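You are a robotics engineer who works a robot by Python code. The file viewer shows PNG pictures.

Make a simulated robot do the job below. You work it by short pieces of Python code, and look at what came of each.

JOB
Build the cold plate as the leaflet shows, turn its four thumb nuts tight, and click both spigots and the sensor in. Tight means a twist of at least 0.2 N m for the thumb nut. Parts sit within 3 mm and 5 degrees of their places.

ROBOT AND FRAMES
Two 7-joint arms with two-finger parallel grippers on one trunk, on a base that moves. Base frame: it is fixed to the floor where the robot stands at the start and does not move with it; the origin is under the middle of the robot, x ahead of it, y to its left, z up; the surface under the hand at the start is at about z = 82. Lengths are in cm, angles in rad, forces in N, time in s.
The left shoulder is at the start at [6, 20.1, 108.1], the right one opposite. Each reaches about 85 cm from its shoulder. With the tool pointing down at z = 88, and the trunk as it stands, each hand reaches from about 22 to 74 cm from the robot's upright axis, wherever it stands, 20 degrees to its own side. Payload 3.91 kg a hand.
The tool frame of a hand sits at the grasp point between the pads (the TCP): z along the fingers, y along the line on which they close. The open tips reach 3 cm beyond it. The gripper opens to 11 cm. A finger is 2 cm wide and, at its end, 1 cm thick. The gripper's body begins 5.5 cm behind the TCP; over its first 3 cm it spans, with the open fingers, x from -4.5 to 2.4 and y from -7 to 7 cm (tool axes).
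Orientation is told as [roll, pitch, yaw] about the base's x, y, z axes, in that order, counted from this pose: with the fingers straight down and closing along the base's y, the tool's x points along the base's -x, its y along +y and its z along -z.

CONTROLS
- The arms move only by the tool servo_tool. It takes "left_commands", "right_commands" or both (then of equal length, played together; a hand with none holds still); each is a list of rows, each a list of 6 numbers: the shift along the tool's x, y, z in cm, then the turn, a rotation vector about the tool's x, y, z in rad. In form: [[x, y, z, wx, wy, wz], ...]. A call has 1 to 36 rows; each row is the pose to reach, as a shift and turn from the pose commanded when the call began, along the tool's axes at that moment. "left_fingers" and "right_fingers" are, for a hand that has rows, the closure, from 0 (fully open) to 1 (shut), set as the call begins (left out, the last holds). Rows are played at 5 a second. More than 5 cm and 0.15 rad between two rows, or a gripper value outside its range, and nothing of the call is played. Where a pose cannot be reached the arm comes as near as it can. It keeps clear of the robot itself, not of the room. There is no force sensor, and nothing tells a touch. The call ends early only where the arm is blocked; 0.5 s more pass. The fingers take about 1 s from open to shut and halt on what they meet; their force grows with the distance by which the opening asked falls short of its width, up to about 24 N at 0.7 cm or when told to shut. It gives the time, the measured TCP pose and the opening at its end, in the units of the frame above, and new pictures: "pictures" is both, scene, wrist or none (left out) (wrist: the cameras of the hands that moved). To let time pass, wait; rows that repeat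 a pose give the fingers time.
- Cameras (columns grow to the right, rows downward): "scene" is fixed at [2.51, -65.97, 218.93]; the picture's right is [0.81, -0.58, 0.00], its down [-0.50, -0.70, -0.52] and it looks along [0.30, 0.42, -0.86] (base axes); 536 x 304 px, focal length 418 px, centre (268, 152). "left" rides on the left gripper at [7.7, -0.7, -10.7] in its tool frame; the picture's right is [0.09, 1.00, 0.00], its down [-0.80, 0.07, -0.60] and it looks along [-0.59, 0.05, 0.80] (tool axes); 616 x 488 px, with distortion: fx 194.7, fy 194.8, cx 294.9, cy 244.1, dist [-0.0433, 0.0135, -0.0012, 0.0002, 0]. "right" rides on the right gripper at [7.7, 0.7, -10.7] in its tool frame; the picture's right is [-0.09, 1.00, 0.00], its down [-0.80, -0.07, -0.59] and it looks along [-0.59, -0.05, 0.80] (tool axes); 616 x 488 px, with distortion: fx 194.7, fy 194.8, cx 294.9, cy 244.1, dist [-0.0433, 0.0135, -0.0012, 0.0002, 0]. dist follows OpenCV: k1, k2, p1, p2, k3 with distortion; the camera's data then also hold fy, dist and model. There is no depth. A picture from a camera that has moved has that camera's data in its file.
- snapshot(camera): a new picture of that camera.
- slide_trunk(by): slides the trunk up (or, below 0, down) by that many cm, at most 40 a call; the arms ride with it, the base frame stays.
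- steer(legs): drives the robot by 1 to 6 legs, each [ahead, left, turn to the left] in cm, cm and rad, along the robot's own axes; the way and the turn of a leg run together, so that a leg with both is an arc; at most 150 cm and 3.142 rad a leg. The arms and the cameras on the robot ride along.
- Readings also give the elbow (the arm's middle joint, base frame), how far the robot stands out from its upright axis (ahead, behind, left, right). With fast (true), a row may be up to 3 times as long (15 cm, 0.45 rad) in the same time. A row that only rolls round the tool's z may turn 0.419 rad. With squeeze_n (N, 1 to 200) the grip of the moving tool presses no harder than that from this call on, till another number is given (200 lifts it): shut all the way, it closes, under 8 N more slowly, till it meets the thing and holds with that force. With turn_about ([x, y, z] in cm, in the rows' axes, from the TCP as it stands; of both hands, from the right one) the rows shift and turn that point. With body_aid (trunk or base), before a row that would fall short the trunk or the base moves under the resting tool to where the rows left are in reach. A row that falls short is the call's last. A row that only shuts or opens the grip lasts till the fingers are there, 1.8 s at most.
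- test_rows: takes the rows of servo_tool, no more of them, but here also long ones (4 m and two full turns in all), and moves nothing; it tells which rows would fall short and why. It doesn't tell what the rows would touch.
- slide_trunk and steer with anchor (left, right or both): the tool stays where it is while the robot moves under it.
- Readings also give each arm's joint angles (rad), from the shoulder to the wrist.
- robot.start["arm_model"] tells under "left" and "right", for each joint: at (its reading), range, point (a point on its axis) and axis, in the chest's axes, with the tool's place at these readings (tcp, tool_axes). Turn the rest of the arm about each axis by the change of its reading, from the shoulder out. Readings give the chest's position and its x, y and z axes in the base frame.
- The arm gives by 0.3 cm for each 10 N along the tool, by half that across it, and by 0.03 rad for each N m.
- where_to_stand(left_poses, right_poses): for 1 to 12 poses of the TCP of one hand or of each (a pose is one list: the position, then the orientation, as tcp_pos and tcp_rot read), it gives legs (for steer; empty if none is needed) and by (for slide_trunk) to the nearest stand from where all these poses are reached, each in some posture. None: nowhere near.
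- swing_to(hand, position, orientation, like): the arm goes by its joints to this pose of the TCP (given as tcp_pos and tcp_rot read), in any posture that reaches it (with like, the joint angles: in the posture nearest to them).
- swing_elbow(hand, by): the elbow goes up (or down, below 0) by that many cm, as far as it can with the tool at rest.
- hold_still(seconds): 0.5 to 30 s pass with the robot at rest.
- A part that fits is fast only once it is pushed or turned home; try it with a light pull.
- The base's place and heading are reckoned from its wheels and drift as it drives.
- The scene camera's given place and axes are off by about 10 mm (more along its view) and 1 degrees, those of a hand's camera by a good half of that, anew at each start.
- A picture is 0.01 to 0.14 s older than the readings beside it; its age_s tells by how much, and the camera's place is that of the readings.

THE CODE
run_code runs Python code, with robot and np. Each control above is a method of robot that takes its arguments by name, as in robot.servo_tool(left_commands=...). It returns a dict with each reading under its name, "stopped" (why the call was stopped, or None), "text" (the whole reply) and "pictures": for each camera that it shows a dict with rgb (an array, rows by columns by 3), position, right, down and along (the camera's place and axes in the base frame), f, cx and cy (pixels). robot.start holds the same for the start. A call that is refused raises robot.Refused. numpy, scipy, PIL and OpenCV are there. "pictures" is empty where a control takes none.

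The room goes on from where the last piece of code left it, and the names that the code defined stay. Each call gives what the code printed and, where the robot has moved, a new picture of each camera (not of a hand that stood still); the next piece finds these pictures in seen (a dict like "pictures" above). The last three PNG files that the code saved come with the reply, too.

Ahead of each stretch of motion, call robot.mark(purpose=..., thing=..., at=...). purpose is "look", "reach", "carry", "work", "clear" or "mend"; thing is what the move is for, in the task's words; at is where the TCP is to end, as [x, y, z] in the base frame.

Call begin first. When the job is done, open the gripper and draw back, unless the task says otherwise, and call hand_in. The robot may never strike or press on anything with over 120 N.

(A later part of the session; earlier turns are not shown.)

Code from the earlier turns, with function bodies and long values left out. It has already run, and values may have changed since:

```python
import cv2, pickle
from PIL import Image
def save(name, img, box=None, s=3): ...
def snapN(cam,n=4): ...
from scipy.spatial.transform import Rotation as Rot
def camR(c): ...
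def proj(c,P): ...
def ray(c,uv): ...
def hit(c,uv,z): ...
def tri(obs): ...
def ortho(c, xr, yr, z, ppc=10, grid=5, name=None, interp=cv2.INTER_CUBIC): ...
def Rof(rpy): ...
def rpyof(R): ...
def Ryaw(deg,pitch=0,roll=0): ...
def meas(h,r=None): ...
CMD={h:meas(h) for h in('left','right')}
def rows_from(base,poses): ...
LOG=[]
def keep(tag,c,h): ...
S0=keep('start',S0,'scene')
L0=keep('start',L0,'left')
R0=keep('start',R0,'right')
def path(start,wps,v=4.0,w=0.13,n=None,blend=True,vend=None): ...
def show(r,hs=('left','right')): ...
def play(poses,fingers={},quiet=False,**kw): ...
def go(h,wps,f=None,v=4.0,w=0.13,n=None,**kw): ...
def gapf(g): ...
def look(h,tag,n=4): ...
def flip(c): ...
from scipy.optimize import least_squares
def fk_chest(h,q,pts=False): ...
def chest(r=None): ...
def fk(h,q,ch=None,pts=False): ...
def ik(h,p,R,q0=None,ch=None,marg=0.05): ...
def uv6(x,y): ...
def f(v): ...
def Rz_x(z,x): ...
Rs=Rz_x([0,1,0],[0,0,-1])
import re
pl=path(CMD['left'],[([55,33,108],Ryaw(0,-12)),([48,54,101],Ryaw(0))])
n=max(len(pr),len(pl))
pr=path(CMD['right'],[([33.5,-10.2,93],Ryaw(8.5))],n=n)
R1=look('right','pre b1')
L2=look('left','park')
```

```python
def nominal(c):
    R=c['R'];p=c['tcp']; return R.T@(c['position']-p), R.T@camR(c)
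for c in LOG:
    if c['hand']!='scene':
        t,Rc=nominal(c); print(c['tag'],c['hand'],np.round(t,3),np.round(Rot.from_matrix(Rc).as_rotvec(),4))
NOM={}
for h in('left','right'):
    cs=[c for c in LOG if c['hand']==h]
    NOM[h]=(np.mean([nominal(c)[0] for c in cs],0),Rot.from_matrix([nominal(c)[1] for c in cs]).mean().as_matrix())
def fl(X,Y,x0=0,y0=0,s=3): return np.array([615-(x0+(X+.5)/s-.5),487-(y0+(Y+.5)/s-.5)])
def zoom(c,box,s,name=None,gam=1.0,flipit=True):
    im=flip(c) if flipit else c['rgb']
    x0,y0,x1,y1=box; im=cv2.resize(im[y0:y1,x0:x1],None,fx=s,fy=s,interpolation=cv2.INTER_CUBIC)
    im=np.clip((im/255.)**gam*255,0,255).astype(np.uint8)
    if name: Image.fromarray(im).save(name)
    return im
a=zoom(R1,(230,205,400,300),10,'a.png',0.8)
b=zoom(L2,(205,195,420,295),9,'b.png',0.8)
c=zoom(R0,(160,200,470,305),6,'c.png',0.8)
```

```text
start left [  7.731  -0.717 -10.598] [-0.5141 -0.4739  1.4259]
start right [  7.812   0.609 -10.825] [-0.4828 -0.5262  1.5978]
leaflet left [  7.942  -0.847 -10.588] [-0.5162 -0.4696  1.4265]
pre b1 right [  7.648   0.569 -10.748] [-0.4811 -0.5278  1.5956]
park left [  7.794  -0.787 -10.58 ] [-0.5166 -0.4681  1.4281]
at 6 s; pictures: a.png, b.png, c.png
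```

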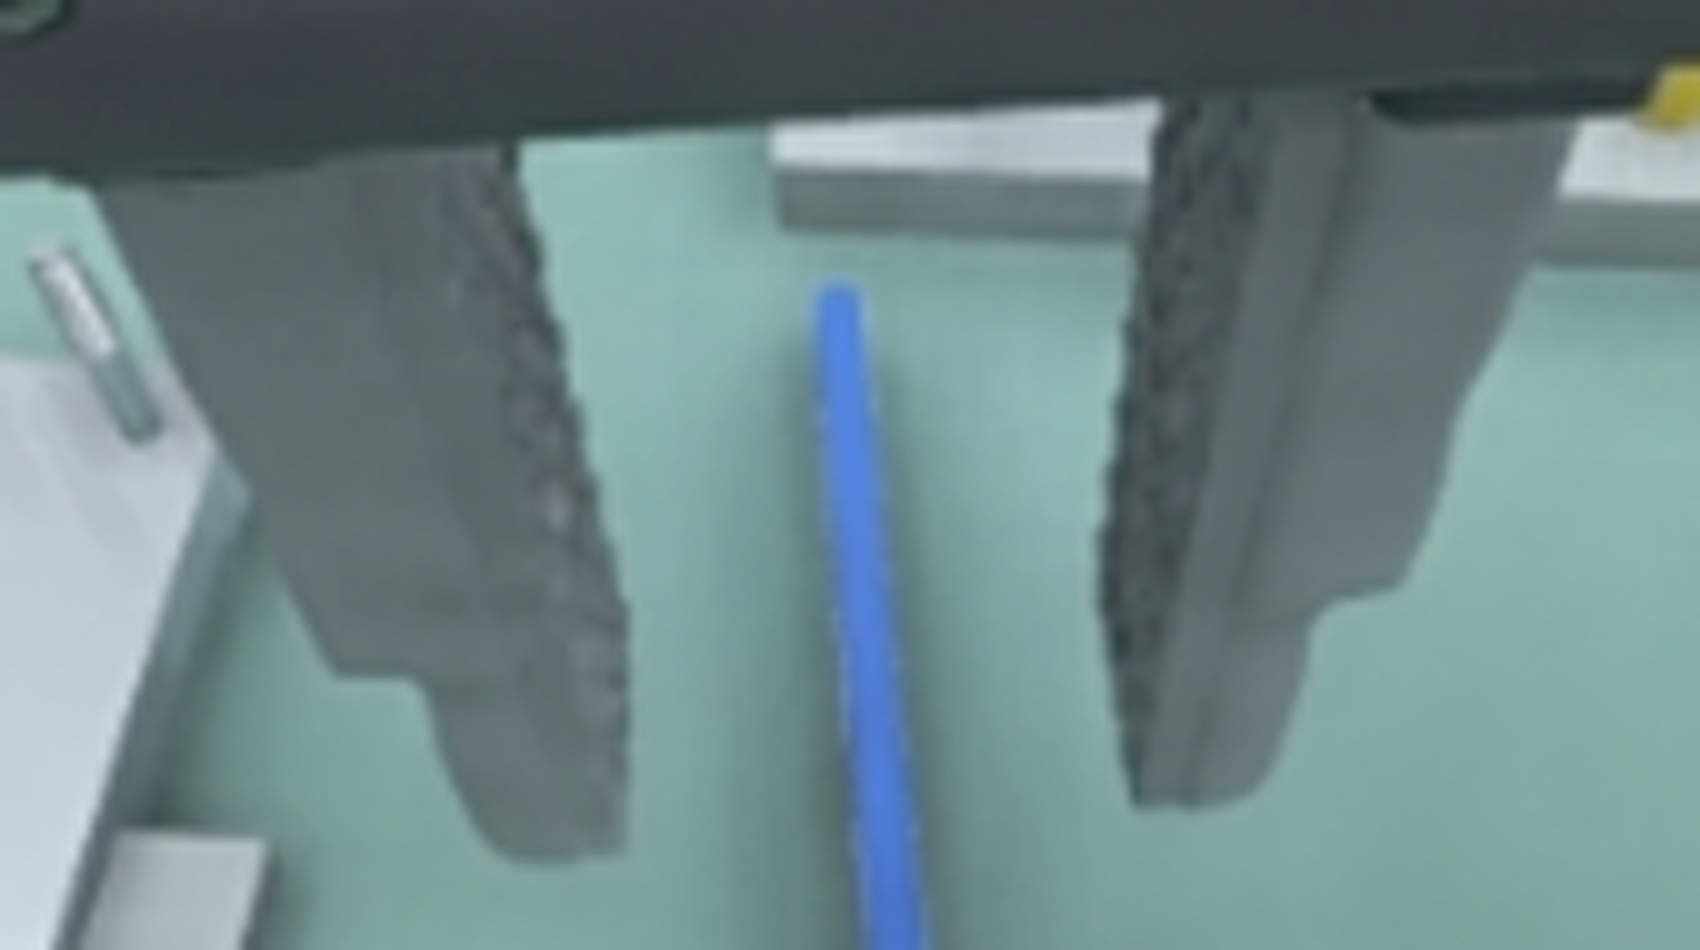

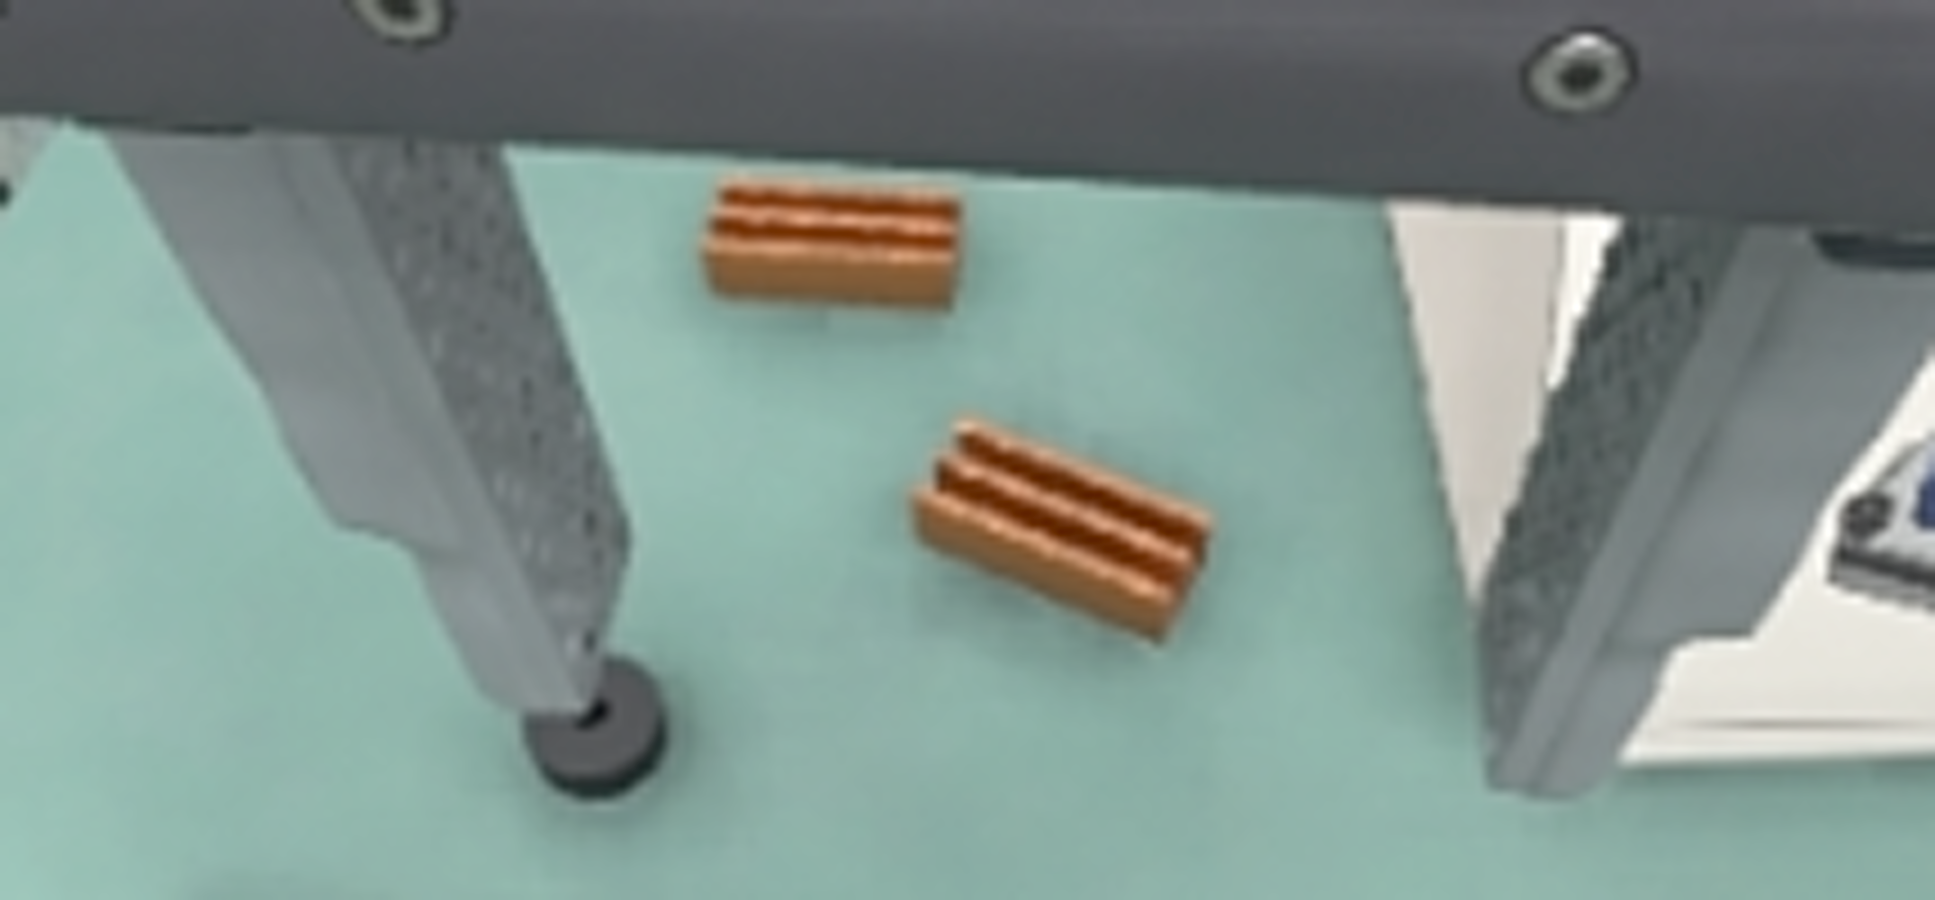

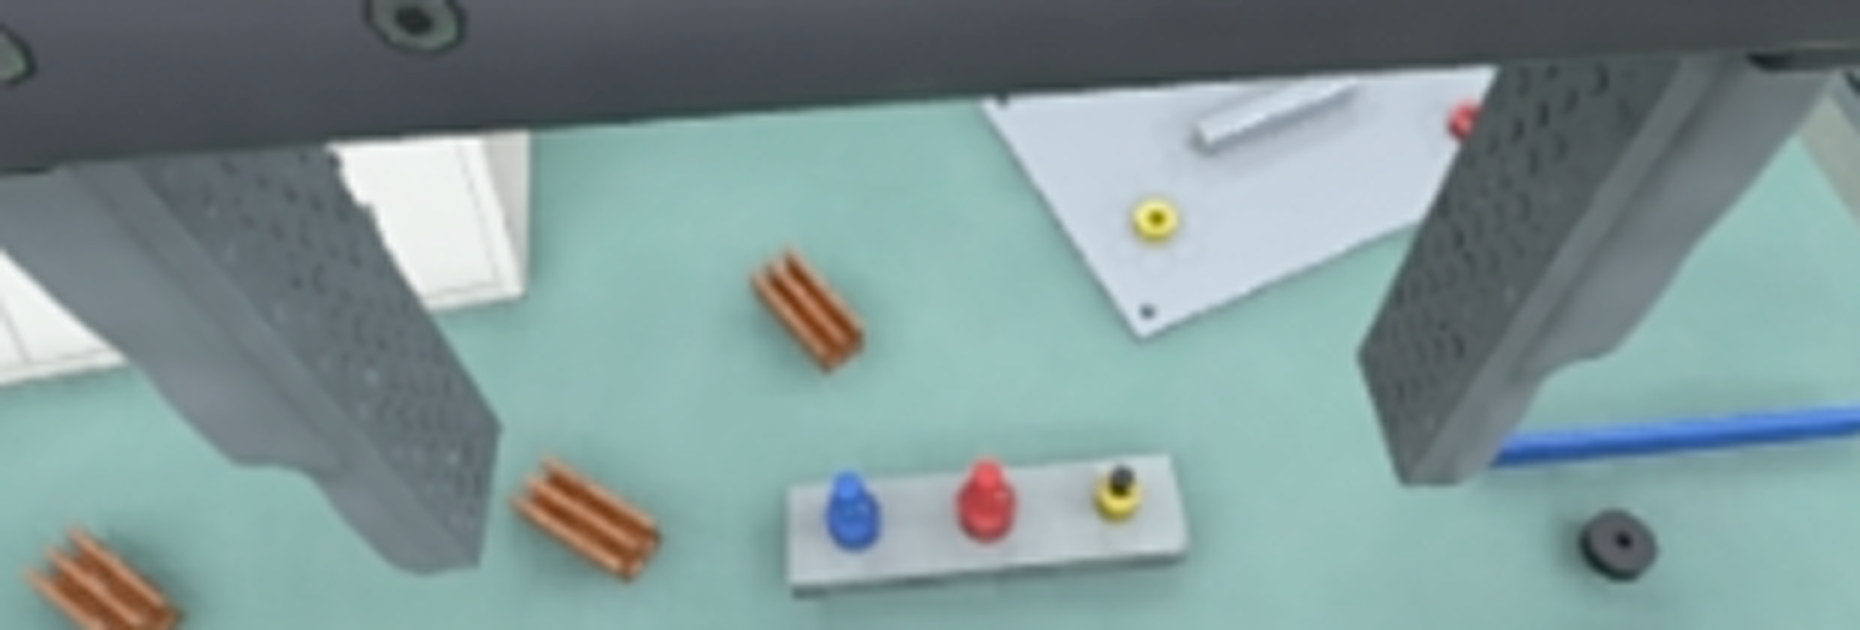

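```python
def nomR(h):
    s=1 if h=='left' else -1
    a=np.array([-0.5913,0.0524*s,0.8047]); r=np.array([0.0884*s,0.9961,0]); a/=np.linalg.norm(a); r-=a*(r@a); r/=np.linalg.norm(r)
    return np.stack([r,np.cross(a,r),a],1)
NOM={'left':(np.array([7.72,-0.69,-10.68]),nomR('left')),'right':(np.array([7.72,0.69,-10.68]),nomR('right'))}
def handpose(c):
    t,Rn=NOM[c['hand']]; Rc=Rot.from_matrix(camR(c)).as_matrix(); R=Rc@Rn.T
    return c['position']-R@t,R
for c in LOG:
    if c['hand']!='scene':
        p,R=handpose(c); print(c['tag'],c['hand'],np.round(p,2),np.round(rpyof(R),4),'reading',c['tcp'],np.round(rpyof(c['R']),4))
HE={'left':np.zeros(6),'right':np.zeros(6),'scene':np.zeros(6)}
def cal(c,d=None,e=None):
    d=HE[c['hand']] if d is None else d
    Rc=Rot.from_matrix(camR(c)).as_matrix()
    if e is not None: d=d+e
    o=dict(c); o['position']=c['position']+Rc@d[:3]; R2=Rc@Rot.from_rotvec(d[3:]).as_matrix()
    o['right'],o['down'],o['along']=R2.T
    return o
OBS=[]
def add(c,crop,pts):
    for k,(X,Y) in pts.items():
        OBS.append((c,k,fl(X,Y,*crop) if c['hand']!='scene' else np.array([crop[0]+(X+.5)/crop[2]-.5,crop[1]+(Y+.5)/crop[2]-.5])))
add(R1,(0,170,3),dict(cNR=(608,687),red=(254,255),pNRR=(460,580),pNRL=(280,569),pNLR=(200,562),pNLL=(5,558),pFLL=(316,236),pFLR=(437,241),pFRL=(492,245),pFRR=(618,251),scrR=(734,406),nut1=(1268,736),b1n=(987,712),b1f=(941,193),nut2=(1631,206),sNR=(515,640),sFL=(153,160),sFR=(706,184)))
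add(L0,(0,150,3),dict(cFL=(936,530),cNR=(1353,878),cNL=(904,824),red=(983,583),blue=(971,758),pFLL=(1011,570),pFLR=(1094,577),pFRL=(1131,580),pFRR=(1214,588),pNLL=(1002,787),pNLR=(1100,797),pNRL=(1144,803),pNRR=(1244,814),scrL=(906,659),scrR=(1327,700),nut1=(1717,938),fFL=(426,385),fFR=(574,411),fNL=(155,724),fNR=(368,766),lid1=(1501,393),lid2=(1391,267),lid3=(1568,223),lid4=(1700,332),nut4=(524,332),rackFL=(589,613),sNR=(1366,866)))
add(R0,(0,0,2.5),dict(cFR=(652,796),cNR=(631,1046),cNL=(222,1099),red=(378,859),blue=(316,1018),pFLL=(406,843),pFLR=(478,837),pFRL=(511,834),pFRR=(580,829),pNLL=(339,1037),pNLR=(427,1028),pNRL=(466,1023),pNRR=(553,1013),scrL=(291,940),scrR=(657,906),nut1=(897,1015),b1n=(787,1025),b1f=(743,770),sNL=(190,1088),sFL=(326,823)))
add(R0,(160,200,6),dict(lid1=(1147,312),nut2=(1623,541)))
add(L2,(0,170,3),dict(fFL=(670,406),fFR=(948,452),rackFL=(1119,881),cFL=(1716,687)))
add(L2,(205,195,9),dict(nut4=(596,713)))
add(S0,(0,0,3),dict(red=(657,390),blue=(591,427),nut1=(739,678),nut2=(983,730),lid1=(979,567),lid2=(1037,481),lid3=(1208,576),lid4=(1154,670),b1n=(707,630),b1f=(814,537),rackFL=(525,279)))
# fingertips: inner corners (x=+1 near camera, x=-1 far), y=+-gap/2, z=3
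TIP=[(R1,fl(622,850,230,205,10),(1,1)),(R1,fl(1135,805,230,205,10),(1,-1)),(R1,fl(626,610,230,205,10),(-1,1)),(R1,fl(1097,570,230,205,10),(-1,-1)),
(L2,fl(585,712,205,195,9),(1,1)),(L2,fl(632,538,205,195,9),(-1,1)),(L2,fl(1490,785,205,195,9),(1,-1)),(L2,fl(1477,612,205,195,9),(-1,-1)),
(R0,fl(478,567,160,200,6),(1,1)),(R0,fl(500,425,160,200,6),(-1,1)),(R0,fl(1402,484,160,200,6),(1,-1)),(R0,fl(1357,355,160,200,6),(-1,-1))]
names=sorted({k for c,k,u in OBS if sum(1 for o in OBS if o[1]==k)>1})
X0=np.array([tri([(c,u) for c,kk,u in OBS if kk==k])[0] for k in names])
def unpack(v): return {'left':v[:6],'right':v[6:12],'scene':v[12:18]},v[18:21],v[21:].reshape(-1,3)
def res(v):
    he,tp,X=unpack(v); out=[]; cc={id(c):cal(c,he[c['hand']]) for c in LOG}
    for c,k,u in OBS:
        if k in names: out+=list((proj(cc[id(c)],X[names.index(k)])-u)/0.5)
    for c,u,(sx,sy) in TIP:
        p,R=handpose(c); out+=list((proj(cc[id(c)],p+R@[sx*tp[0],sy*(c['gap']/2+tp[1]),tp[2]])-u)/0.8)
    for h,s in (('left',.6),('right',.6),('scene',1.2)): out+=list(he[h]/([0.7*s]*3+[0.017*s]*3))
    out+=list((tp-[1,0,3])/[0.05,0.05,0.05])
    return np.array(out)
s=least_squares(res,np.r_[np.zeros(18),1,0,3,X0.ravel()])
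he,tp,X=unpack(s.x); print({k:np.round(v,4) for k,v in he.items()},tp,'rms',np.sqrt(np.mean(s.fun**2)))
print(np.round(np.sqrt(np.diag(np.linalg.inv(s.jac.T@s.jac)))[:18],4))
for k,x in zip(names,X): print(k,np.round(x,2))
print(np.round(s.fun[-45:-21],1))
HE.update(he); PTS=dict(zip(names,X))
```

```text
start left [ 39.08  21.36 116.42] [-0.0004 -0.0005 -0.0001] reading [ 39.05  21.4  116.48] [ 0.002  0.003 -0.001]
start right [ 35.26 -13.31 115.07] [-0.0003  0.0003 -0.0003] reading [ 35.33 -13.23 114.91] [-0.001  0.002  0.   ]
leaflet left [ 64.3   26.   110.01] [-0.0013 -0.4288  0.0361] reading [ 64.45  26.13 110.16] [-0.002 -0.427  0.034]
pre b1 right [ 33.59 -10.25  93.18] [ 0.0021 -0.0017  0.1521] reading [ 33.48 -10.13  93.1 ] [0.004 0.    0.151]
park left [ 47.86  53.89 100.86] [-0.0029 -0.0079 -0.0022] reading [ 47.92  53.95 100.95] [-0.006 -0.007 -0.003]
{'left': array([-0.0719,  0.1265, -0.5892, -0.0037,  0.006 , -0.0034]), 'right': array([-0.3476,  0.307 ,  1.0937, -0.0147,  0.0046,  0.0049]), 'scene': array([-0.3397, -0.4189,  1.1382, -0.0061, -0.0079, -0.005 ])} [0.96022033 0.06320763 2.99516472] rms 0.47901109789314017
[0.0537 0.0571 0.1519 0.0019 0.0021 0.0014 0.0356 0.0417 0.1231 0.001
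 0.0018 0.0014 0.6691 0.7523 0.4836 0.0049 0.0043 0.0028]
b1f [42.81 -9.04 83.86]
b1n [ 25.62 -11.62  83.24]
blue [28.67 19.87 83.51]
cFL [41.45 23.5  83.16]
cNL [25.4  23.38 83.54]
cNR [25.43 -1.37 83.36]
fFL [48.56 68.82 82.93]
fFR [47.64 54.5  83.08]
lid1 [ 56.74 -23.44  82.74]
lid2 [ 69.97 -18.48  82.78]
lid3 [ 78.12 -40.07  82.7 ]
lid4 [ 64.88 -45.02  82.65]
nut1 [ 25.54 -18.85  83.51]
nut2 [ 44.17 -39.42  83.49]
nut4 [54.33 62.69 83.29]
pFLL [39.28 18.02 83.5 ]
pFLR [39.29 12.29 83.58]
pFRL [39.28  9.75 83.54]
pFRR [39.25  4.12 83.59]
pNLL [27.52 17.93 83.42]
pNLR [27.52 12.3  83.41]
pNRL [27.48  9.77 83.41]
pNRR [27.54  4.09 83.43]
rackFL [33.78 46.98 82.03]
red [38.23 19.88 83.54]
sFL [40.36 22.34 86.93]
sNR [26.34 -0.46 86.76]
scrL [33.36 24.5  82.91]
scrR [33.43 -2.36 82.89]
[-0.4  0.3  0.2  0.1  0.2 -0.6  0.4 -0.9 -0.2 -0.3 -0.4  0.   0.1 -0.9
 -0.1  1.   0.1  0.5 -0.2  0.6 -0.  -0.2  0.1  0.5]
at 6 s; pictures: none, as the robot has not moved
```

```python
from scipy.ndimage import map_coordinates
PL=dict(x=33.4,y=11.02,yaw=0.0,z=83.48,Lh=12.4,Wh=8.0,cu=4.1,pl=2.85,lp=3.2,pw=1.1,gw=0.38,gl=8.95,go=1.5,du=8.85,dr=0.85)
def plate_pt(P,u,v,dz=0):
    u=np.asarray(u,float);v=np.asarray(v,float);c,s=np.cos(P['yaw']),np.sin(P['yaw'])
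    return np.stack([P['x']+c*v-s*u,P['y']+s*v+c*u,P['z']+dz+0*u],-1)
def plate_edges(P):
    """rows: u,v, outward (dark->bright) normal nu,nv, kind"""
    E=[]
    for su in(1,-1):
        for lv in(-1.5,-.5,.5,1.5):
            for e in(1,-1):
                for t in(-.55,-.18,.18,.55): E.append((su*P['cu']+e*P['pl'],lv*P['lp']+t*P['pw'],e,0,0))
        for sv in(1,-1):
            for t in np.linspace(-.8,.8,8): E.append((su*P['cu']+t*P['pl'],sv*(1.5*P['lp']+P['pw']),0,sv,0))
    for k in(-1,0,1):
        sg=1 if k else -1
        for e in(1,-1):
            for u in(-.6,0,.6,7.7*sg,8.4*sg,9.1*sg,9.8*sg): E.append((u,k*P['lp']+e*P['gw'],0,e,1))
            E.append((sg*P['go']+e*P['gl'],k*P['lp'],e,0,1))
    for e in(1,-1):
        for t in np.linspace(-.75,.75,14): E.append((t*P['Lh'],e*P['Wh'],0,-e,2))
        for t in(-.7,-.55,-.4,.4,.55,.7): E.append((e*P['Lh'],t*P['Wh'],-e,0,2))
        for a in np.arange(12)*np.pi/6: E.append((P['du']+P['dr']*np.cos(a),e*1.5*P['lp']+P['dr']*np.sin(a),np.cos(a),np.sin(a),3))
    return np.array(E,float)
def handmask(c,extra=None):
    """True where the picture is free of the hand"""
    m=np.ones((488,616),np.uint8)
    if c['hand']=='scene': return np.ones(c['rgb'].shape[:2],np.uint8)
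    poly={'right':[(97,338),(135,275),(472,254),(524,312),(616,385),(616,488),(0,488),(0,440)],'left':[(125,300),(160,258),(436,275),(458,320),(512,410),(440,488),(160,488),(70,410)]}[c['hand']]
    cv2.fillPoly(m,[np.array(poly,np.int32)],0)
    cc=cal(c);p,R=handpose(c)
    for sy in(1,-1):
        pts=[[sx*1.15,sy*(c['gap']/2+dy),z] for sx in(1,-1) for dy,z in((-.1,3.15),(1.15,3.15),(1.95,0.6),(2.4,-5),(-.1,-5))]
        cv2.fillConvexPoly(m,cv2.convexHull(np.round(proj(cc,p+np.array(pts)@R.T)).astype(np.int32)),0)
    m[:3]=0;m[:,:3]=0;m[:,-3:]=0
    return cv2.erode(m,np.ones((3,3),np.uint8))
def find_edges(img,uv,n,r=2.5,minc=25,mask=None):
    """sub-pixel place of the strongest rise along n"""
    ts=np.arange(-r-1,r+1.01,0.25); tn=np.stack([-n[:,1],n[:,0]],1); prof=0
    for o in(-.7,0,.7):
        q=uv[:,None,:]+ts[None,:,None]*n[:,None,:]+o*tn[:,None,:]
        prof=prof+map_coordinates(img,[q[...,1],q[...,0]],order=1,mode='nearest')/3
    g=prof[:,8:]-prof[:,:-8]; tg=ts[4:-4]; i=np.argmax(g,1); gm=g[np.arange(len(g)),i]
    w=np.clip(g-0.5*gm[:,None],0,None)*(np.abs(tg[None]-tg[i][:,None])<=1.5)
    t=(w*tg).sum(1)/(w.sum(1)+1e-9); ok=(gm>minc)&(i>0)&(i<len(tg)-1)
    H,W=img.shape; ok&=(uv[:,0]>3)&(uv[:,0]<W-4)&(uv[:,1]>3)&(uv[:,1]<H-4)
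    if mask is not None:
        for k in(-r,0,r):
            q=uv+k*n; ok&=mask[np.clip(np.round(q[:,1]).astype(int),0,H-1),np.clip(np.round(q[:,0]).astype(int),0,W-1)]>0
    return uv+t[:,None]*n,ok
def img_normals(cc,X,N3,T3):
    uv=proj(cc,X); tg=proj(cc,X+0.02*T3)-uv; n=np.stack([-tg[:,1],tg[:,0]],1); n/=np.linalg.norm(n,axis=1,keepdims=True)+1e-12
    sg=np.sign(((proj(cc,X+0.02*N3)-uv)*n).sum(1)); return uv,n*sg[:,None]
def plate_meas(c,cc,P,r=2.5,mask=None,sel=None):
    E=plate_edges(P); X=plate_pt(P,E[:,0],E[:,1]); N3=plate_pt(P,E[:,0]+E[:,2],E[:,1]+E[:,3])-X; T3=np.cross([0,0,1],N3)
    uv,n=img_normals(cc,X,N3,T3); m=handmask(c)
    if mask is not None: m=m&mask
    rgb=c['rgb'].astype(float); M,ok=find_edges(rgb.mean(2),uv,n,r,25,m)
    M2,ok2=find_edges(rgb.min(2),uv,n,r,25,m); d=E[:,4]==3; M[d]=M2[d]; ok[d]=ok2[d]
    if sel is not None: ok&=sel(E)
    return np.where(ok)[0],M[ok],n[ok]
def overlay(c,pts,box,s,name,cols=((255,0,0),(0,255,0),(255,255,0),(255,0,255)),gam=0.8):
    sc=c['hand']=='scene'; im=zoom(c,box,s,None,gam,not sc).copy()
    for P_,col in zip(pts,cols):
        for u in np.reshape(P_,(-1,2)):
            x,y=(u if sc else (615-u[0],487-u[1])); 
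            if abs(x)<5000 and abs(y)<5000: cv2.circle(im,(int(round((x-box[0]+.5)*s-.5)),int(round((y-box[1]+.5)*s-.5))),2,col,-1)
    Image.fromarray(im).save(name)
KEYS=list(PL)
def bundle(views,iters=3,verbose=True,fixshape=False):
    """views: list of dict(c=, stand=, mask=, sel=)"""
    global PL,TPP
    nV=len(views); stands=sorted({v.get('stand',0) for v in views}-{0})
    x=np.r_[HE['left'],HE['right'],TPP,[PL[k] for k in KEYS],np.zeros(7*nV),np.ravel([STAND[s] for s in stands])]
    def up(x):
        P=dict(zip(KEYS,x[15:15+len(KEYS)])); o=15+len(KEYS); e=x[o:o+7*nV].reshape(-1,7); so=x[o+7*nV:].reshape(-1,3)
        Ps={0:P}
        for s_,d in zip(stands,so): Ps[s_]=dict(P,x=P['x']+d[0],y=P['y']+d[1],yaw=P['yaw']+d[2])
        return {'left':x[:6],'right':x[6:12]},x[12:15],Ps,e,so
    for it in range(iters):
        he,tp,Ps,e,so=up(x)
        ms=[plate_meas(v['c'],cal(v['c'],he[v['c']['hand']],e[i,:6]),Ps[v.get('stand',0)],3 if it==0 else 1.75,v.get('mask'),v.get('sel')) for i,v in enumerate(views)]
        def f(x,parts=False):
            he,tp,Ps,e,so=up(x); out=[]; E=plate_edges(Ps[0])
            for i,v in enumerate(views):
                idx,M,n=ms[i]; X=plate_pt(Ps[v.get('stand',0)],E[idx,0],E[idx,1])
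                r=((proj(cal(v['c'],he[v['c']['hand']],e[i,:6]),X)-M)*n).sum(1)+e[i,6]*(E[idx,4]!=2)
                r=r/np.where(E[idx,4]==2,0.6,0.3); out.append(np.sign(r)*np.sqrt(2*np.log1p(r*r/2)))
            if parts: return out
            for c,u,(sx,sy) in TIP:
                p,R=handpose(c); out.append((proj(cal(c,he[c['hand']]),p+R@[sx*tp[0],sy*(c['gap']/2+tp[1]),tp[2]])-u)/0.6)
            for h in he: out.append(he[h]/([0.6]*3+[0.012]*3))
            out.append((tp-[1,0,3])/0.05); out.append((e/([0.04]*3+[0.001]*3+[0.3])).ravel())
            out.append((x[15:15+len(KEYS)]-[PL[k] for k in KEYS])/1.0)
            return np.concatenate(out)
        s=least_squares(f,x,x_scale='jac',max_nfev=12); x=s.x
    he,tp,Ps,e,so=up(x); sd=np.sqrt(np.diag(np.linalg.inv(s.jac.T@s.jac)))
    if verbose:
        for h in he: print(h,np.round(he[h],4))
        print('sd',np.round(sd[:12],4)); print('tip',np.round(tp,3)); print({k:round(float(v),4 if k=='yaw' else 3) for k,v in Ps[0].items()}); print('sd',np.round(sd[15:19],4))
        for v,r,ee in zip(views,f(x,True),e): print(v['c']['tag'],v['c']['hand'],len(r),'rms %.2f'%np.sqrt(np.mean(r**2)),np.round(ee,3))
        print('stands',np.round(so,3))
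    HE.update(he); PL=Ps[0]; TPP=tp
    for s_,d in zip(stands,so): STAND[s_]=d
    for v,m,ee in zip(views,ms,e): v['ms']=m; v['e']=ee
TPP=np.array([0.96,0.06,3.0]); STAND={0:np.zeros(3)}
VIEWS=[dict(c=R1),dict(c=R0),dict(c=L0)]
bundle(VIEWS)
E=plate_edges(PL)
overlay(R1,[proj(cal(R1),plate_pt(PL,E[:,0],E[:,1])),VIEWS[0]['ms'][1]],(0,215,265,410),7,'a.png')
overlay(L0,[proj(cal(L0),plate_pt(PL,E[:,0],E[:,1])),VIEWS[2]['ms'][1]],(290,315,465,450),9,'b.png')
```

```text
left [-0.0466  0.1372 -0.6183 -0.0032  0.0039 -0.0015]
right [-0.2962  0.4164  1.1357 -0.0068  0.0014  0.0057]
sd [0.0661 0.0717 0.1336 0.0037 0.0035 0.0024 0.0342 0.0406 0.1074 0.0012
 0.0022 0.0023]
tip [0.955 0.065 2.999]
{'x': 33.362, 'y': 11.049, 'yaw': -0.0021, 'z': 83.398, 'Lh': 12.464, 'Wh': 8.049, 'cu': 4.089, 'pl': 2.874, 'lp': 3.187, 'pw': 1.169, 'gw': 0.37, 'gl': 8.949, 'go': 1.491, 'du': 8.796, 'dr': 0.895}
sd [0.0864 0.0577 0.0029 0.1373]
pre b1 right 188 rms 0.32 [-0.017 -0.03  -0.041  0.001  0.     0.    -0.251]
start right 208 rms 0.34 [ 0.017  0.017  0.046 -0.001 -0.    -0.    -0.21 ]
start left 208 rms 0.37 [ 0.006  0.012 -0.007 -0.     0.     0.    -0.178]
stands []
at 6 s; pictures: a.png, b.png
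```

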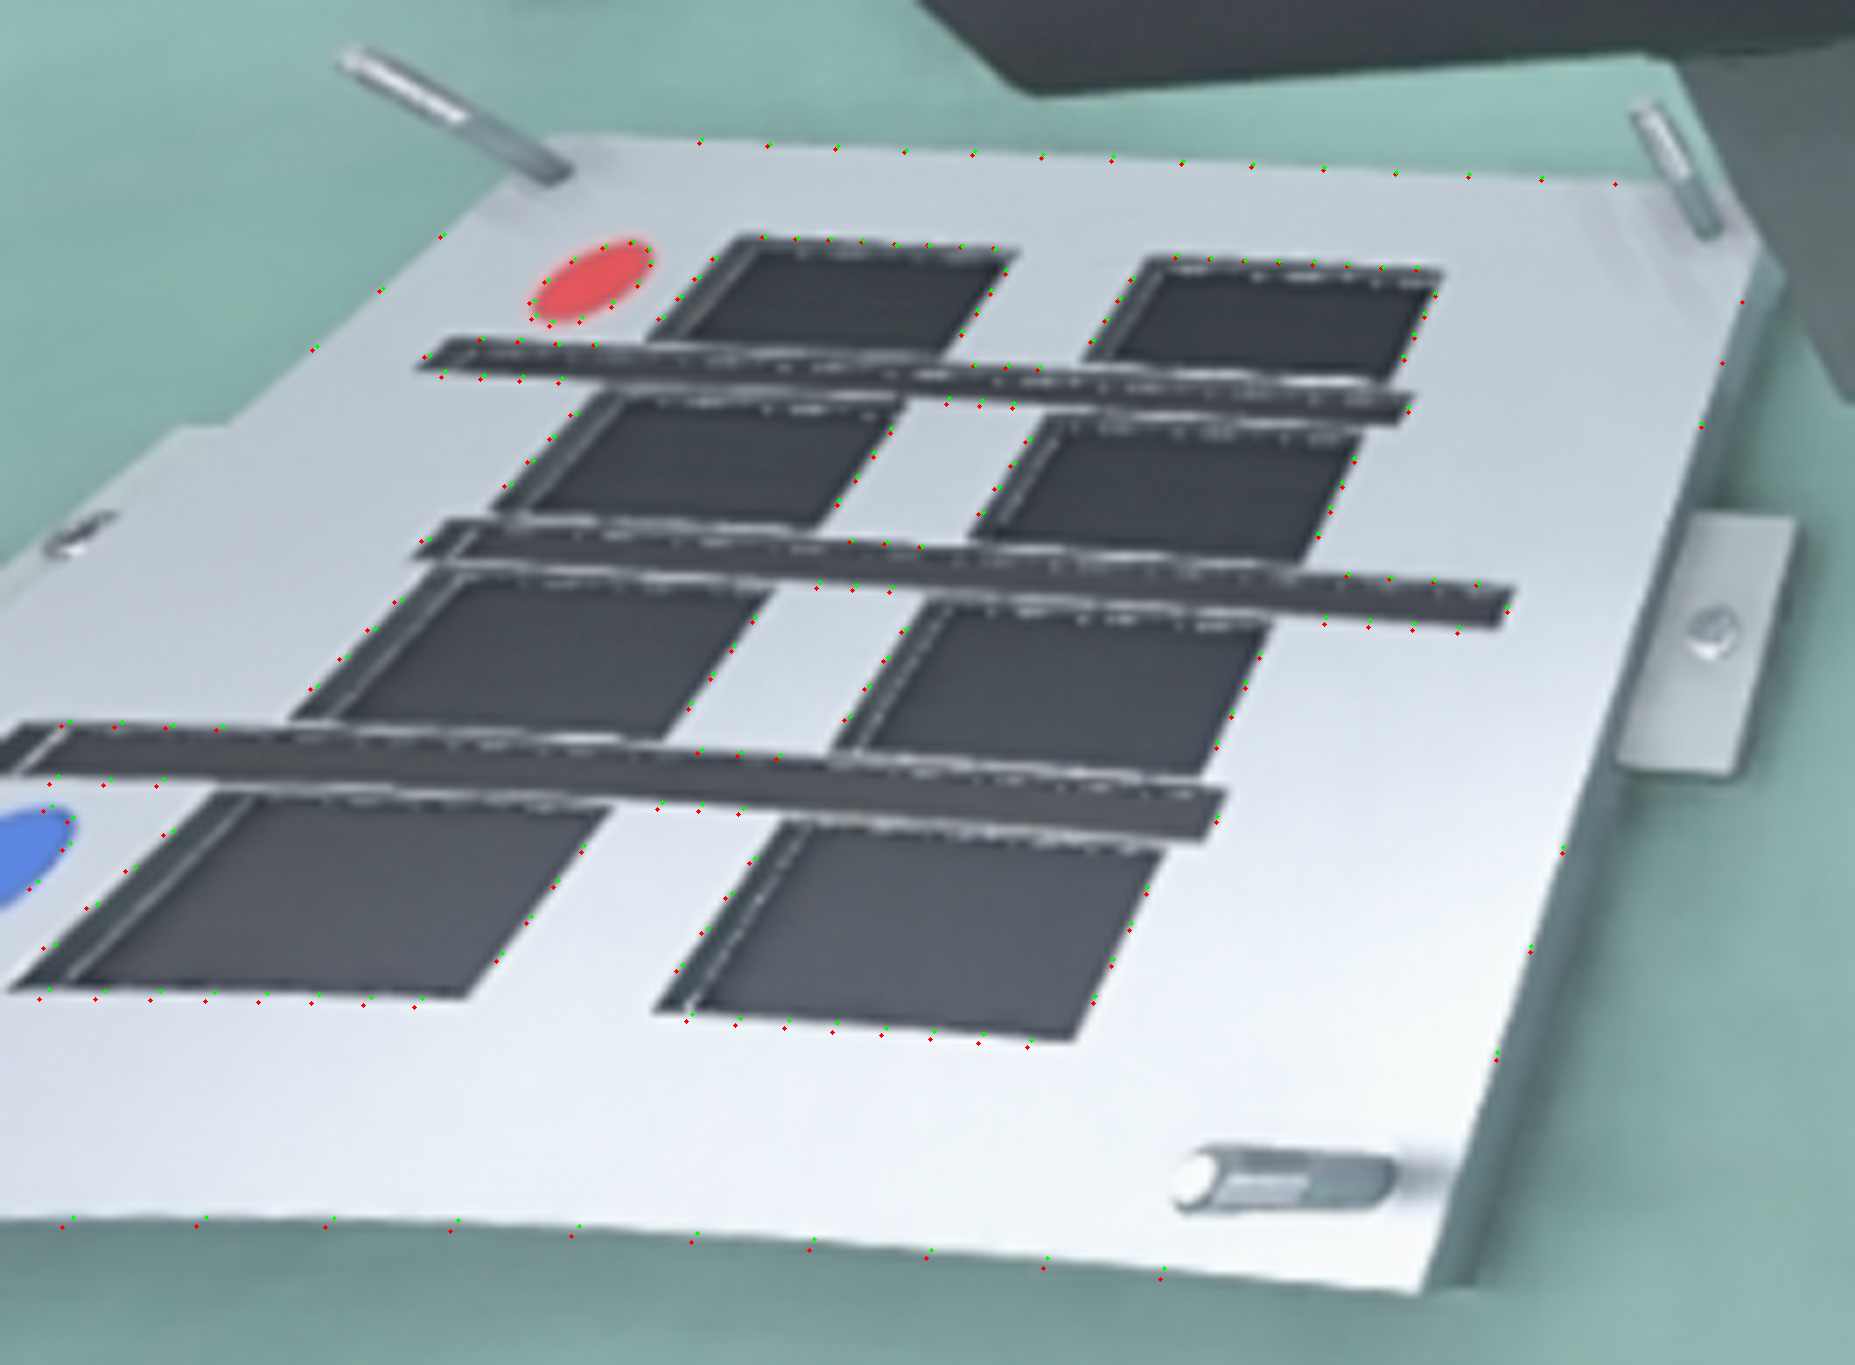

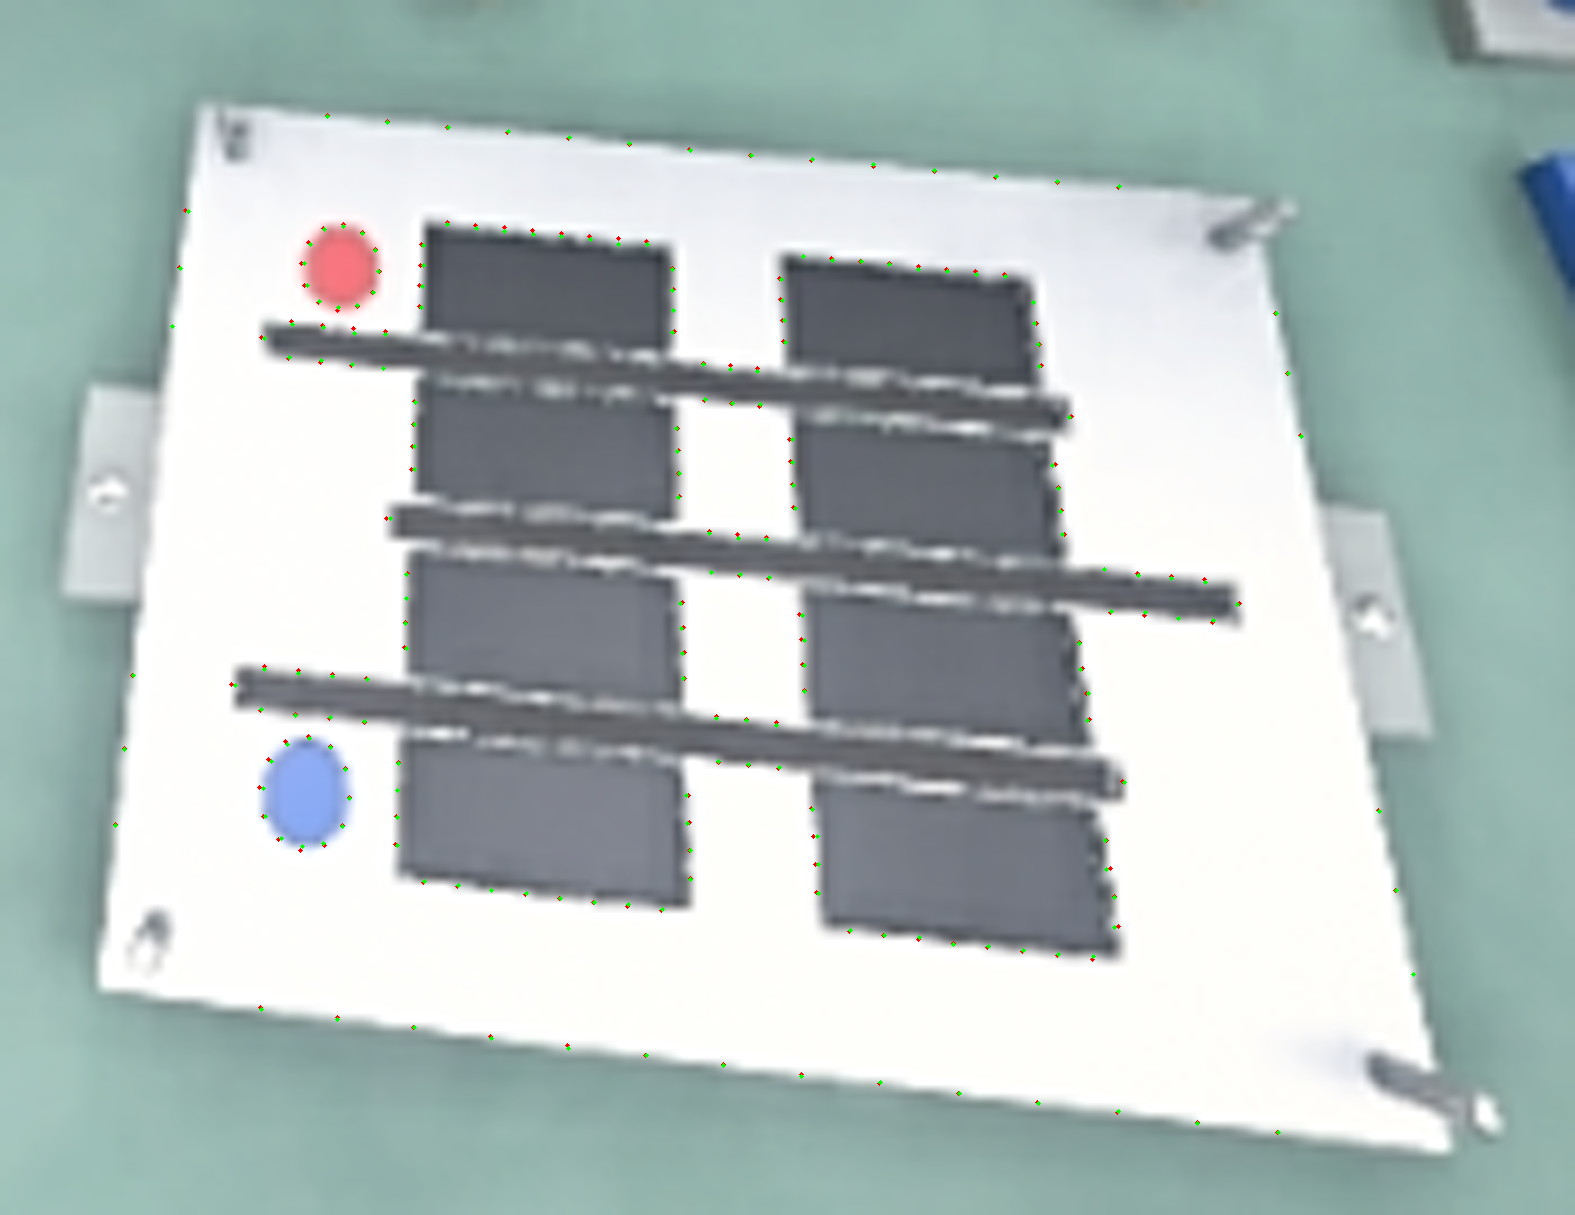

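```python
def score(c,kind):
    a=c['rgb'].astype(float); R_,G_,B_=a[...,0],a[...,1],a[...,2]
    if kind=='blue': return B_-G_
    if kind=='orange': return R_-G_
    if kind=='dark': return -a.mean(2)
    if kind=='bright': return a.mean(2)
    if kind=='notgreen': return R_-G_+0*B_
def box_pose(B):
    R=Rot.from_euler('xyz',[B.get('roll',0),B.get('pitch',0),B['yaw']]).as_matrix()
    return np.array([B['x'],B['y'],B['z']]),R   # centre of the bottom face; long side along own x
def box_pts(B,U,T=None):
    p,R=box_pose(B); X=p+(U*[B['L']/2,B['W']/2,B['H']/2]+[0,0,B['H']/2])@R.T
    return X if T is None else T[0]+X@T[1].T
def box_sil(B,cc,T=None,dens=1.5,skip=None):
    p,R=box_pose(B); cp=cc['position'] if T is None else T[1].T@(cc['position']-T[0])
    hs=np.array([B['L'],B['W'],B['H']])/2; cl=(R.T@(cp-p)-[0,0,hs[2]])/hs; U=[];N=[];Tn=[]
    for ax in range(3):
        a,b=[k for k in range(3) if k!=ax]
        for sa in(1,-1):
            for sb in(1,-1):
                if (cl[a]*sa>1)!=(cl[b]*sb>1):
                    n=max(3,int(2*hs[ax]*dens))
                    for t in np.linspace(-1,1,n+2)[1:-1]*(1 if n>3 else 0.9):
                        u=np.zeros(3);u[ax]=t;u[a]=sa;u[b]=sb
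                        if skip and skip(u,ax): continue
                        nn=np.zeros(3);nn[a]=sa;nn[b]=sb; U.append(u);N.append(nn);Tn.append(np.eye(3)[ax])
    W=R if T is None else T[1]@R
    return np.array(U),np.array(N)@W.T,np.array(Tn)@W.T
def fit_box(B,free,views,kind,rs=(4,2.5,1.75),skip=None,minc=20,inhand=False,prior={},verbose=True,masks=None):
    B=dict(B); B0=dict(B)
    ccs=[cal(c,None,c.get('e')) for c in views]; Ts=[handpose(c) if inhand else None for c in views]
    for r in rs:
        ms=[]
        for j,(c,cc,T) in enumerate(zip(views,ccs,Ts)):
            U,N,Tn=box_sil(B,cc,T,skip=skip); uv,n=img_normals(cc,box_pts(B,U,T),N,Tn)
            m=handmask(c)
            if masks is not None: m=m&masks[j]
            M,ok=find_edges(-score(c,kind),uv,n,r,minc,m); ms.append((U[ok],M[ok],n[ok]))
        def f(x):
            b=dict(B,**dict(zip(free,x)))
            out=[((proj(cc,box_pts(b,U,T))-M)*n).sum(1)/0.3 for cc,T,(U,M,n) in zip(ccs,Ts,ms)]
            return np.concatenate(out+[[(b[k]-B0[k])/prior.get(k,2.0) for k in free]])
        s=least_squares(f,[B[k] for k in free],loss='soft_l1'); B.update(zip(free,map(float,s.x)))
    sd=np.sqrt(np.diag(np.linalg.inv(s.jac.T@s.jac)))
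    if verbose: print({k:(round(np.degrees(B[k]),2) if k in('yaw','roll','pitch') else round(B[k],3)) for k in free},'sd',np.round(sd,3),'n',[len(m[0]) for m in ms],'rms px %.2f'%(0.3*np.sqrt(np.mean(s.fun**2))))
    B['_dbg']=[(proj(cc,box_pts(B,U,T)),M) for cc,T,(U,M,n) in zip(ccs,Ts,ms)]
    return B
def autobox(pts,c,m=15):
    q=np.concatenate([np.reshape(p,(-1,2)) for p in pts])
    if c['hand']!='scene': q=np.array([615,487])-q
    H,W=c['rgb'].shape[:2]
    b=(max(0,int(q[:,0].min()-m)),max(0,int(q[:,1].min()-m)),min(W,int(q[:,0].max()+m)),min(H,int(q[:,1].max()+m)))
    return b,min(14,max(2,int(min(1500/(b[2]-b[0]),1000/(b[3]-b[1])))))
def dbg(B,c,i,name):
    b,s=autobox(B['_dbg'][i],c); overlay(c,B['_dbg'][i],b,s,name)
for v in VIEWS: v['c']['e']=v['e'][:6]
B1=fit_box(dict(x=34.2,y=-10.3,z=82,yaw=np.radians(8.5),L=17.5,W=0.5,H=1.7),['x','y','z','yaw','L','W','H'],[R1,R0,L0],'blue')
dbg(B1,R1,0,'a.png')
B2=fit_box(dict(B1,x=48.4,y=-43,yaw=np.radians(89)),['x','y','yaw','H'],[R1,R0,L0],'blue')
finskip=lambda u,ax: ax==1 and u[2]>0
F1=fit_box(dict(x=49.7,y=29.4,z=82,yaw=np.radians(8),L=5.5,W=2.1,H=1.6),['x','y','z','yaw','L','W','H'],[L2,R0,L0,R1],'orange',skip=finskip)
dbg(F1,L2,0,'b.png')
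F2=fit_box(dict(F1,x=47.3,y=17.8,yaw=np.radians(55)),['x','y','z','yaw','L','W','H'],[L2,R0,L0],'orange',skip=finskip)
F5=fit_box(dict(F1,x=37.5,y=-37.5,yaw=np.radians(105)),['x','y','z','yaw','L','W','H'],[R1,R0],'orange',skip=finskip)
dbg(F5,R1,0,'c.png')
```

```text
{'x': 34.159, 'y': -10.331, 'z': 82.236, 'yaw': np.float64(8.66), 'L': 17.604, 'W': 0.589, 'H': 1.59} sd [0.012 0.005 0.021 0.001 0.025 0.009 0.029] n [64, 64, 64] rms px 0.19
{'x': 48.305, 'y': -43.449, 'yaw': np.float64(89.32), 'H': 1.466} sd [0.016 0.037 0.002 0.02 ] n [57, 40, 30] rms px 0.42
{'x': 49.667, 'y': 29.753, 'z': 82.049, 'yaw': np.float64(9.41), 'L': 5.455, 'W': 2.249, 'H': 1.69} sd [0.02  0.014 0.024 0.008 0.04  0.044 0.04 ] n [25, 25, 25, 21] rms px 0.37
{'x': 47.383, 'y': 18.053, 'z': 81.865, 'yaw': np.float64(53.77), 'L': 5.39, 'W': 2.247, 'H': 1.69} sd [0.017 0.021 0.038 0.008 0.042 0.038 0.051] n [24, 25, 25] rms px 0.44
{'x': 37.638, 'y': -38.469, 'z': 82.131, 'yaw': np.float64(106.39), 'L': 6.95, 'W': 2.121, 'H': 1.806} sd [0.101 0.324 0.076 0.004 0.659 0.025 0.136] n [23, 23] rms px 0.38
at 6 s; pictures: a.png, b.png, c.png
```

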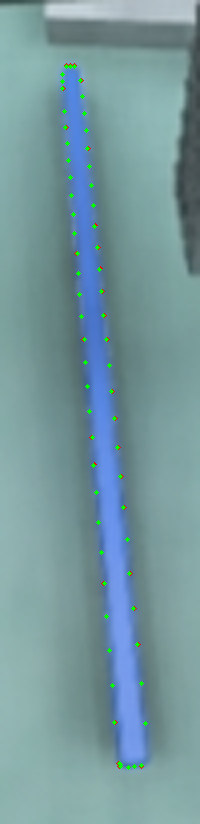

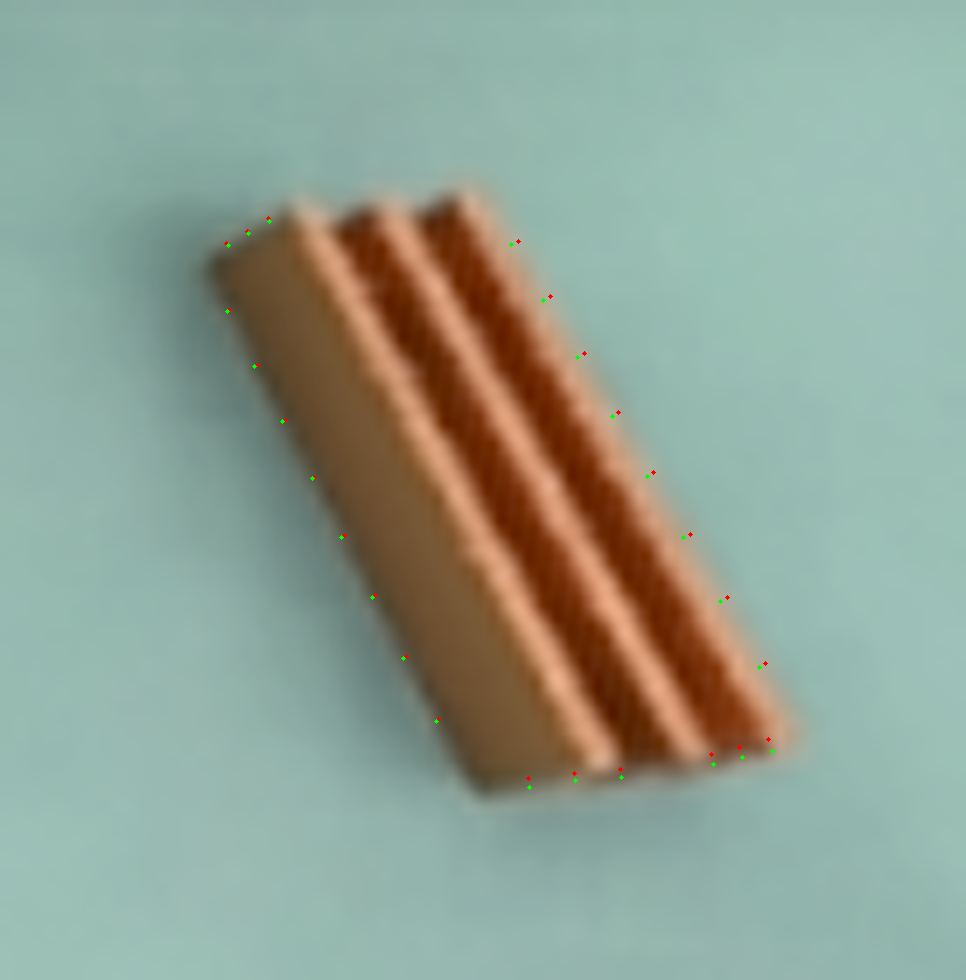

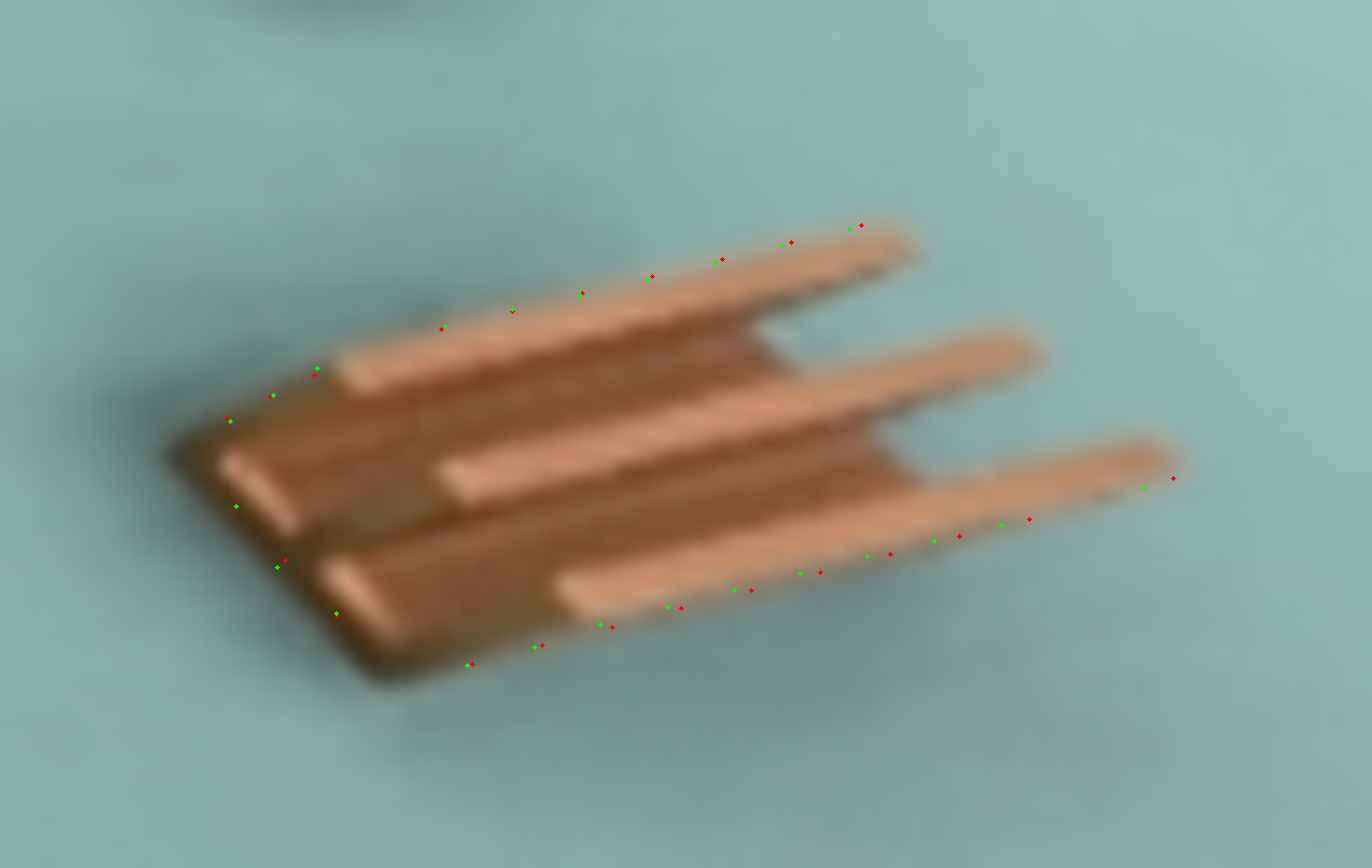

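```python
def sync(c):
    CMD[c['hand']]=handpose(c)
def grip(h,f=1.0,n=1,**kw):
    return play({h:[CMD[h]]*n},{h:f},**kw)
sync(R1); sync(L2)
g=np.array([B1['x'],B1['y'],85.8]); Rg=Ryaw(np.degrees(B1['yaw']))
robot.mark(purpose='reach',thing='first baffle (blue strip)',at=g.tolist())
go('right',[(g+[0,0,2.5],Rg),(g,Rg)],f=gapf(2.0),v=[3,1.5])
r=grip('right')
assert 0.15<r['right_finger_gap']<0.8
t=plate_pt(PL,PL['go'],-PL['lp']); yw=90+np.degrees(PL['yaw'])
robot.mark(purpose='carry',thing='first baffle to the near groove',at=[t[0],t[1],87.0])
wp=[(g+[0,0,4],Rg),([33.5,-6,92.5],Ryaw(25)),([31,8,92.3],Ryaw(80)),([t[0],t[1],90.8],Ryaw(yw)),([t[0],t[1],88.1],Ryaw(yw))]
pr=path(CMD['right'],wp,v=[2.5,4,4,3,1.5]); print(robot.test_rows(right_commands=rows_from(CMD['right'],pr))['text'])
r=play({'right':pr})
R2=look('right','b1 hover')
zoom(R2,(100,190,520,488),4,'a.png',0.8);
```

```text
right pos [ 33.9  -10.31  85.62] rpy° [0.1 0.2 8.6] gap 1.99 err [-0.26  0.02 -0.18] [ 0.001  0.003 -0.001] q [-0.33  0.72 -0.04  2.2  -0.77  0.44  0.88]
t 7.6 chest [0.2, 0.05, 108.05] stopped None
right pos [ 33.98 -10.28  85.74] rpy° [-0.1  0.2  8.6] gap 0.5 err [-0.18  0.05 -0.06] [-0.001  0.003 -0.001] q [-0.34  0.72 -0.04  2.2  -0.77  0.44  0.88]
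t 8.4 chest [0.2, 0.05, 108.05] stopped None
every row is in reach
right pos [29.97 12.66 88.06] rpy° [-0.2  0.  89.6] gap 0.5 err [-0.21  0.11 -0.04] [-0.    -0.004 -0.006] q [-0.59  1.05  0.42  1.8  -0.85  0.83  0.04]
t 12.2 chest [0.34, 0.18, 108.08] stopped None
at 12 s; pictures: scene, right, a.png
```

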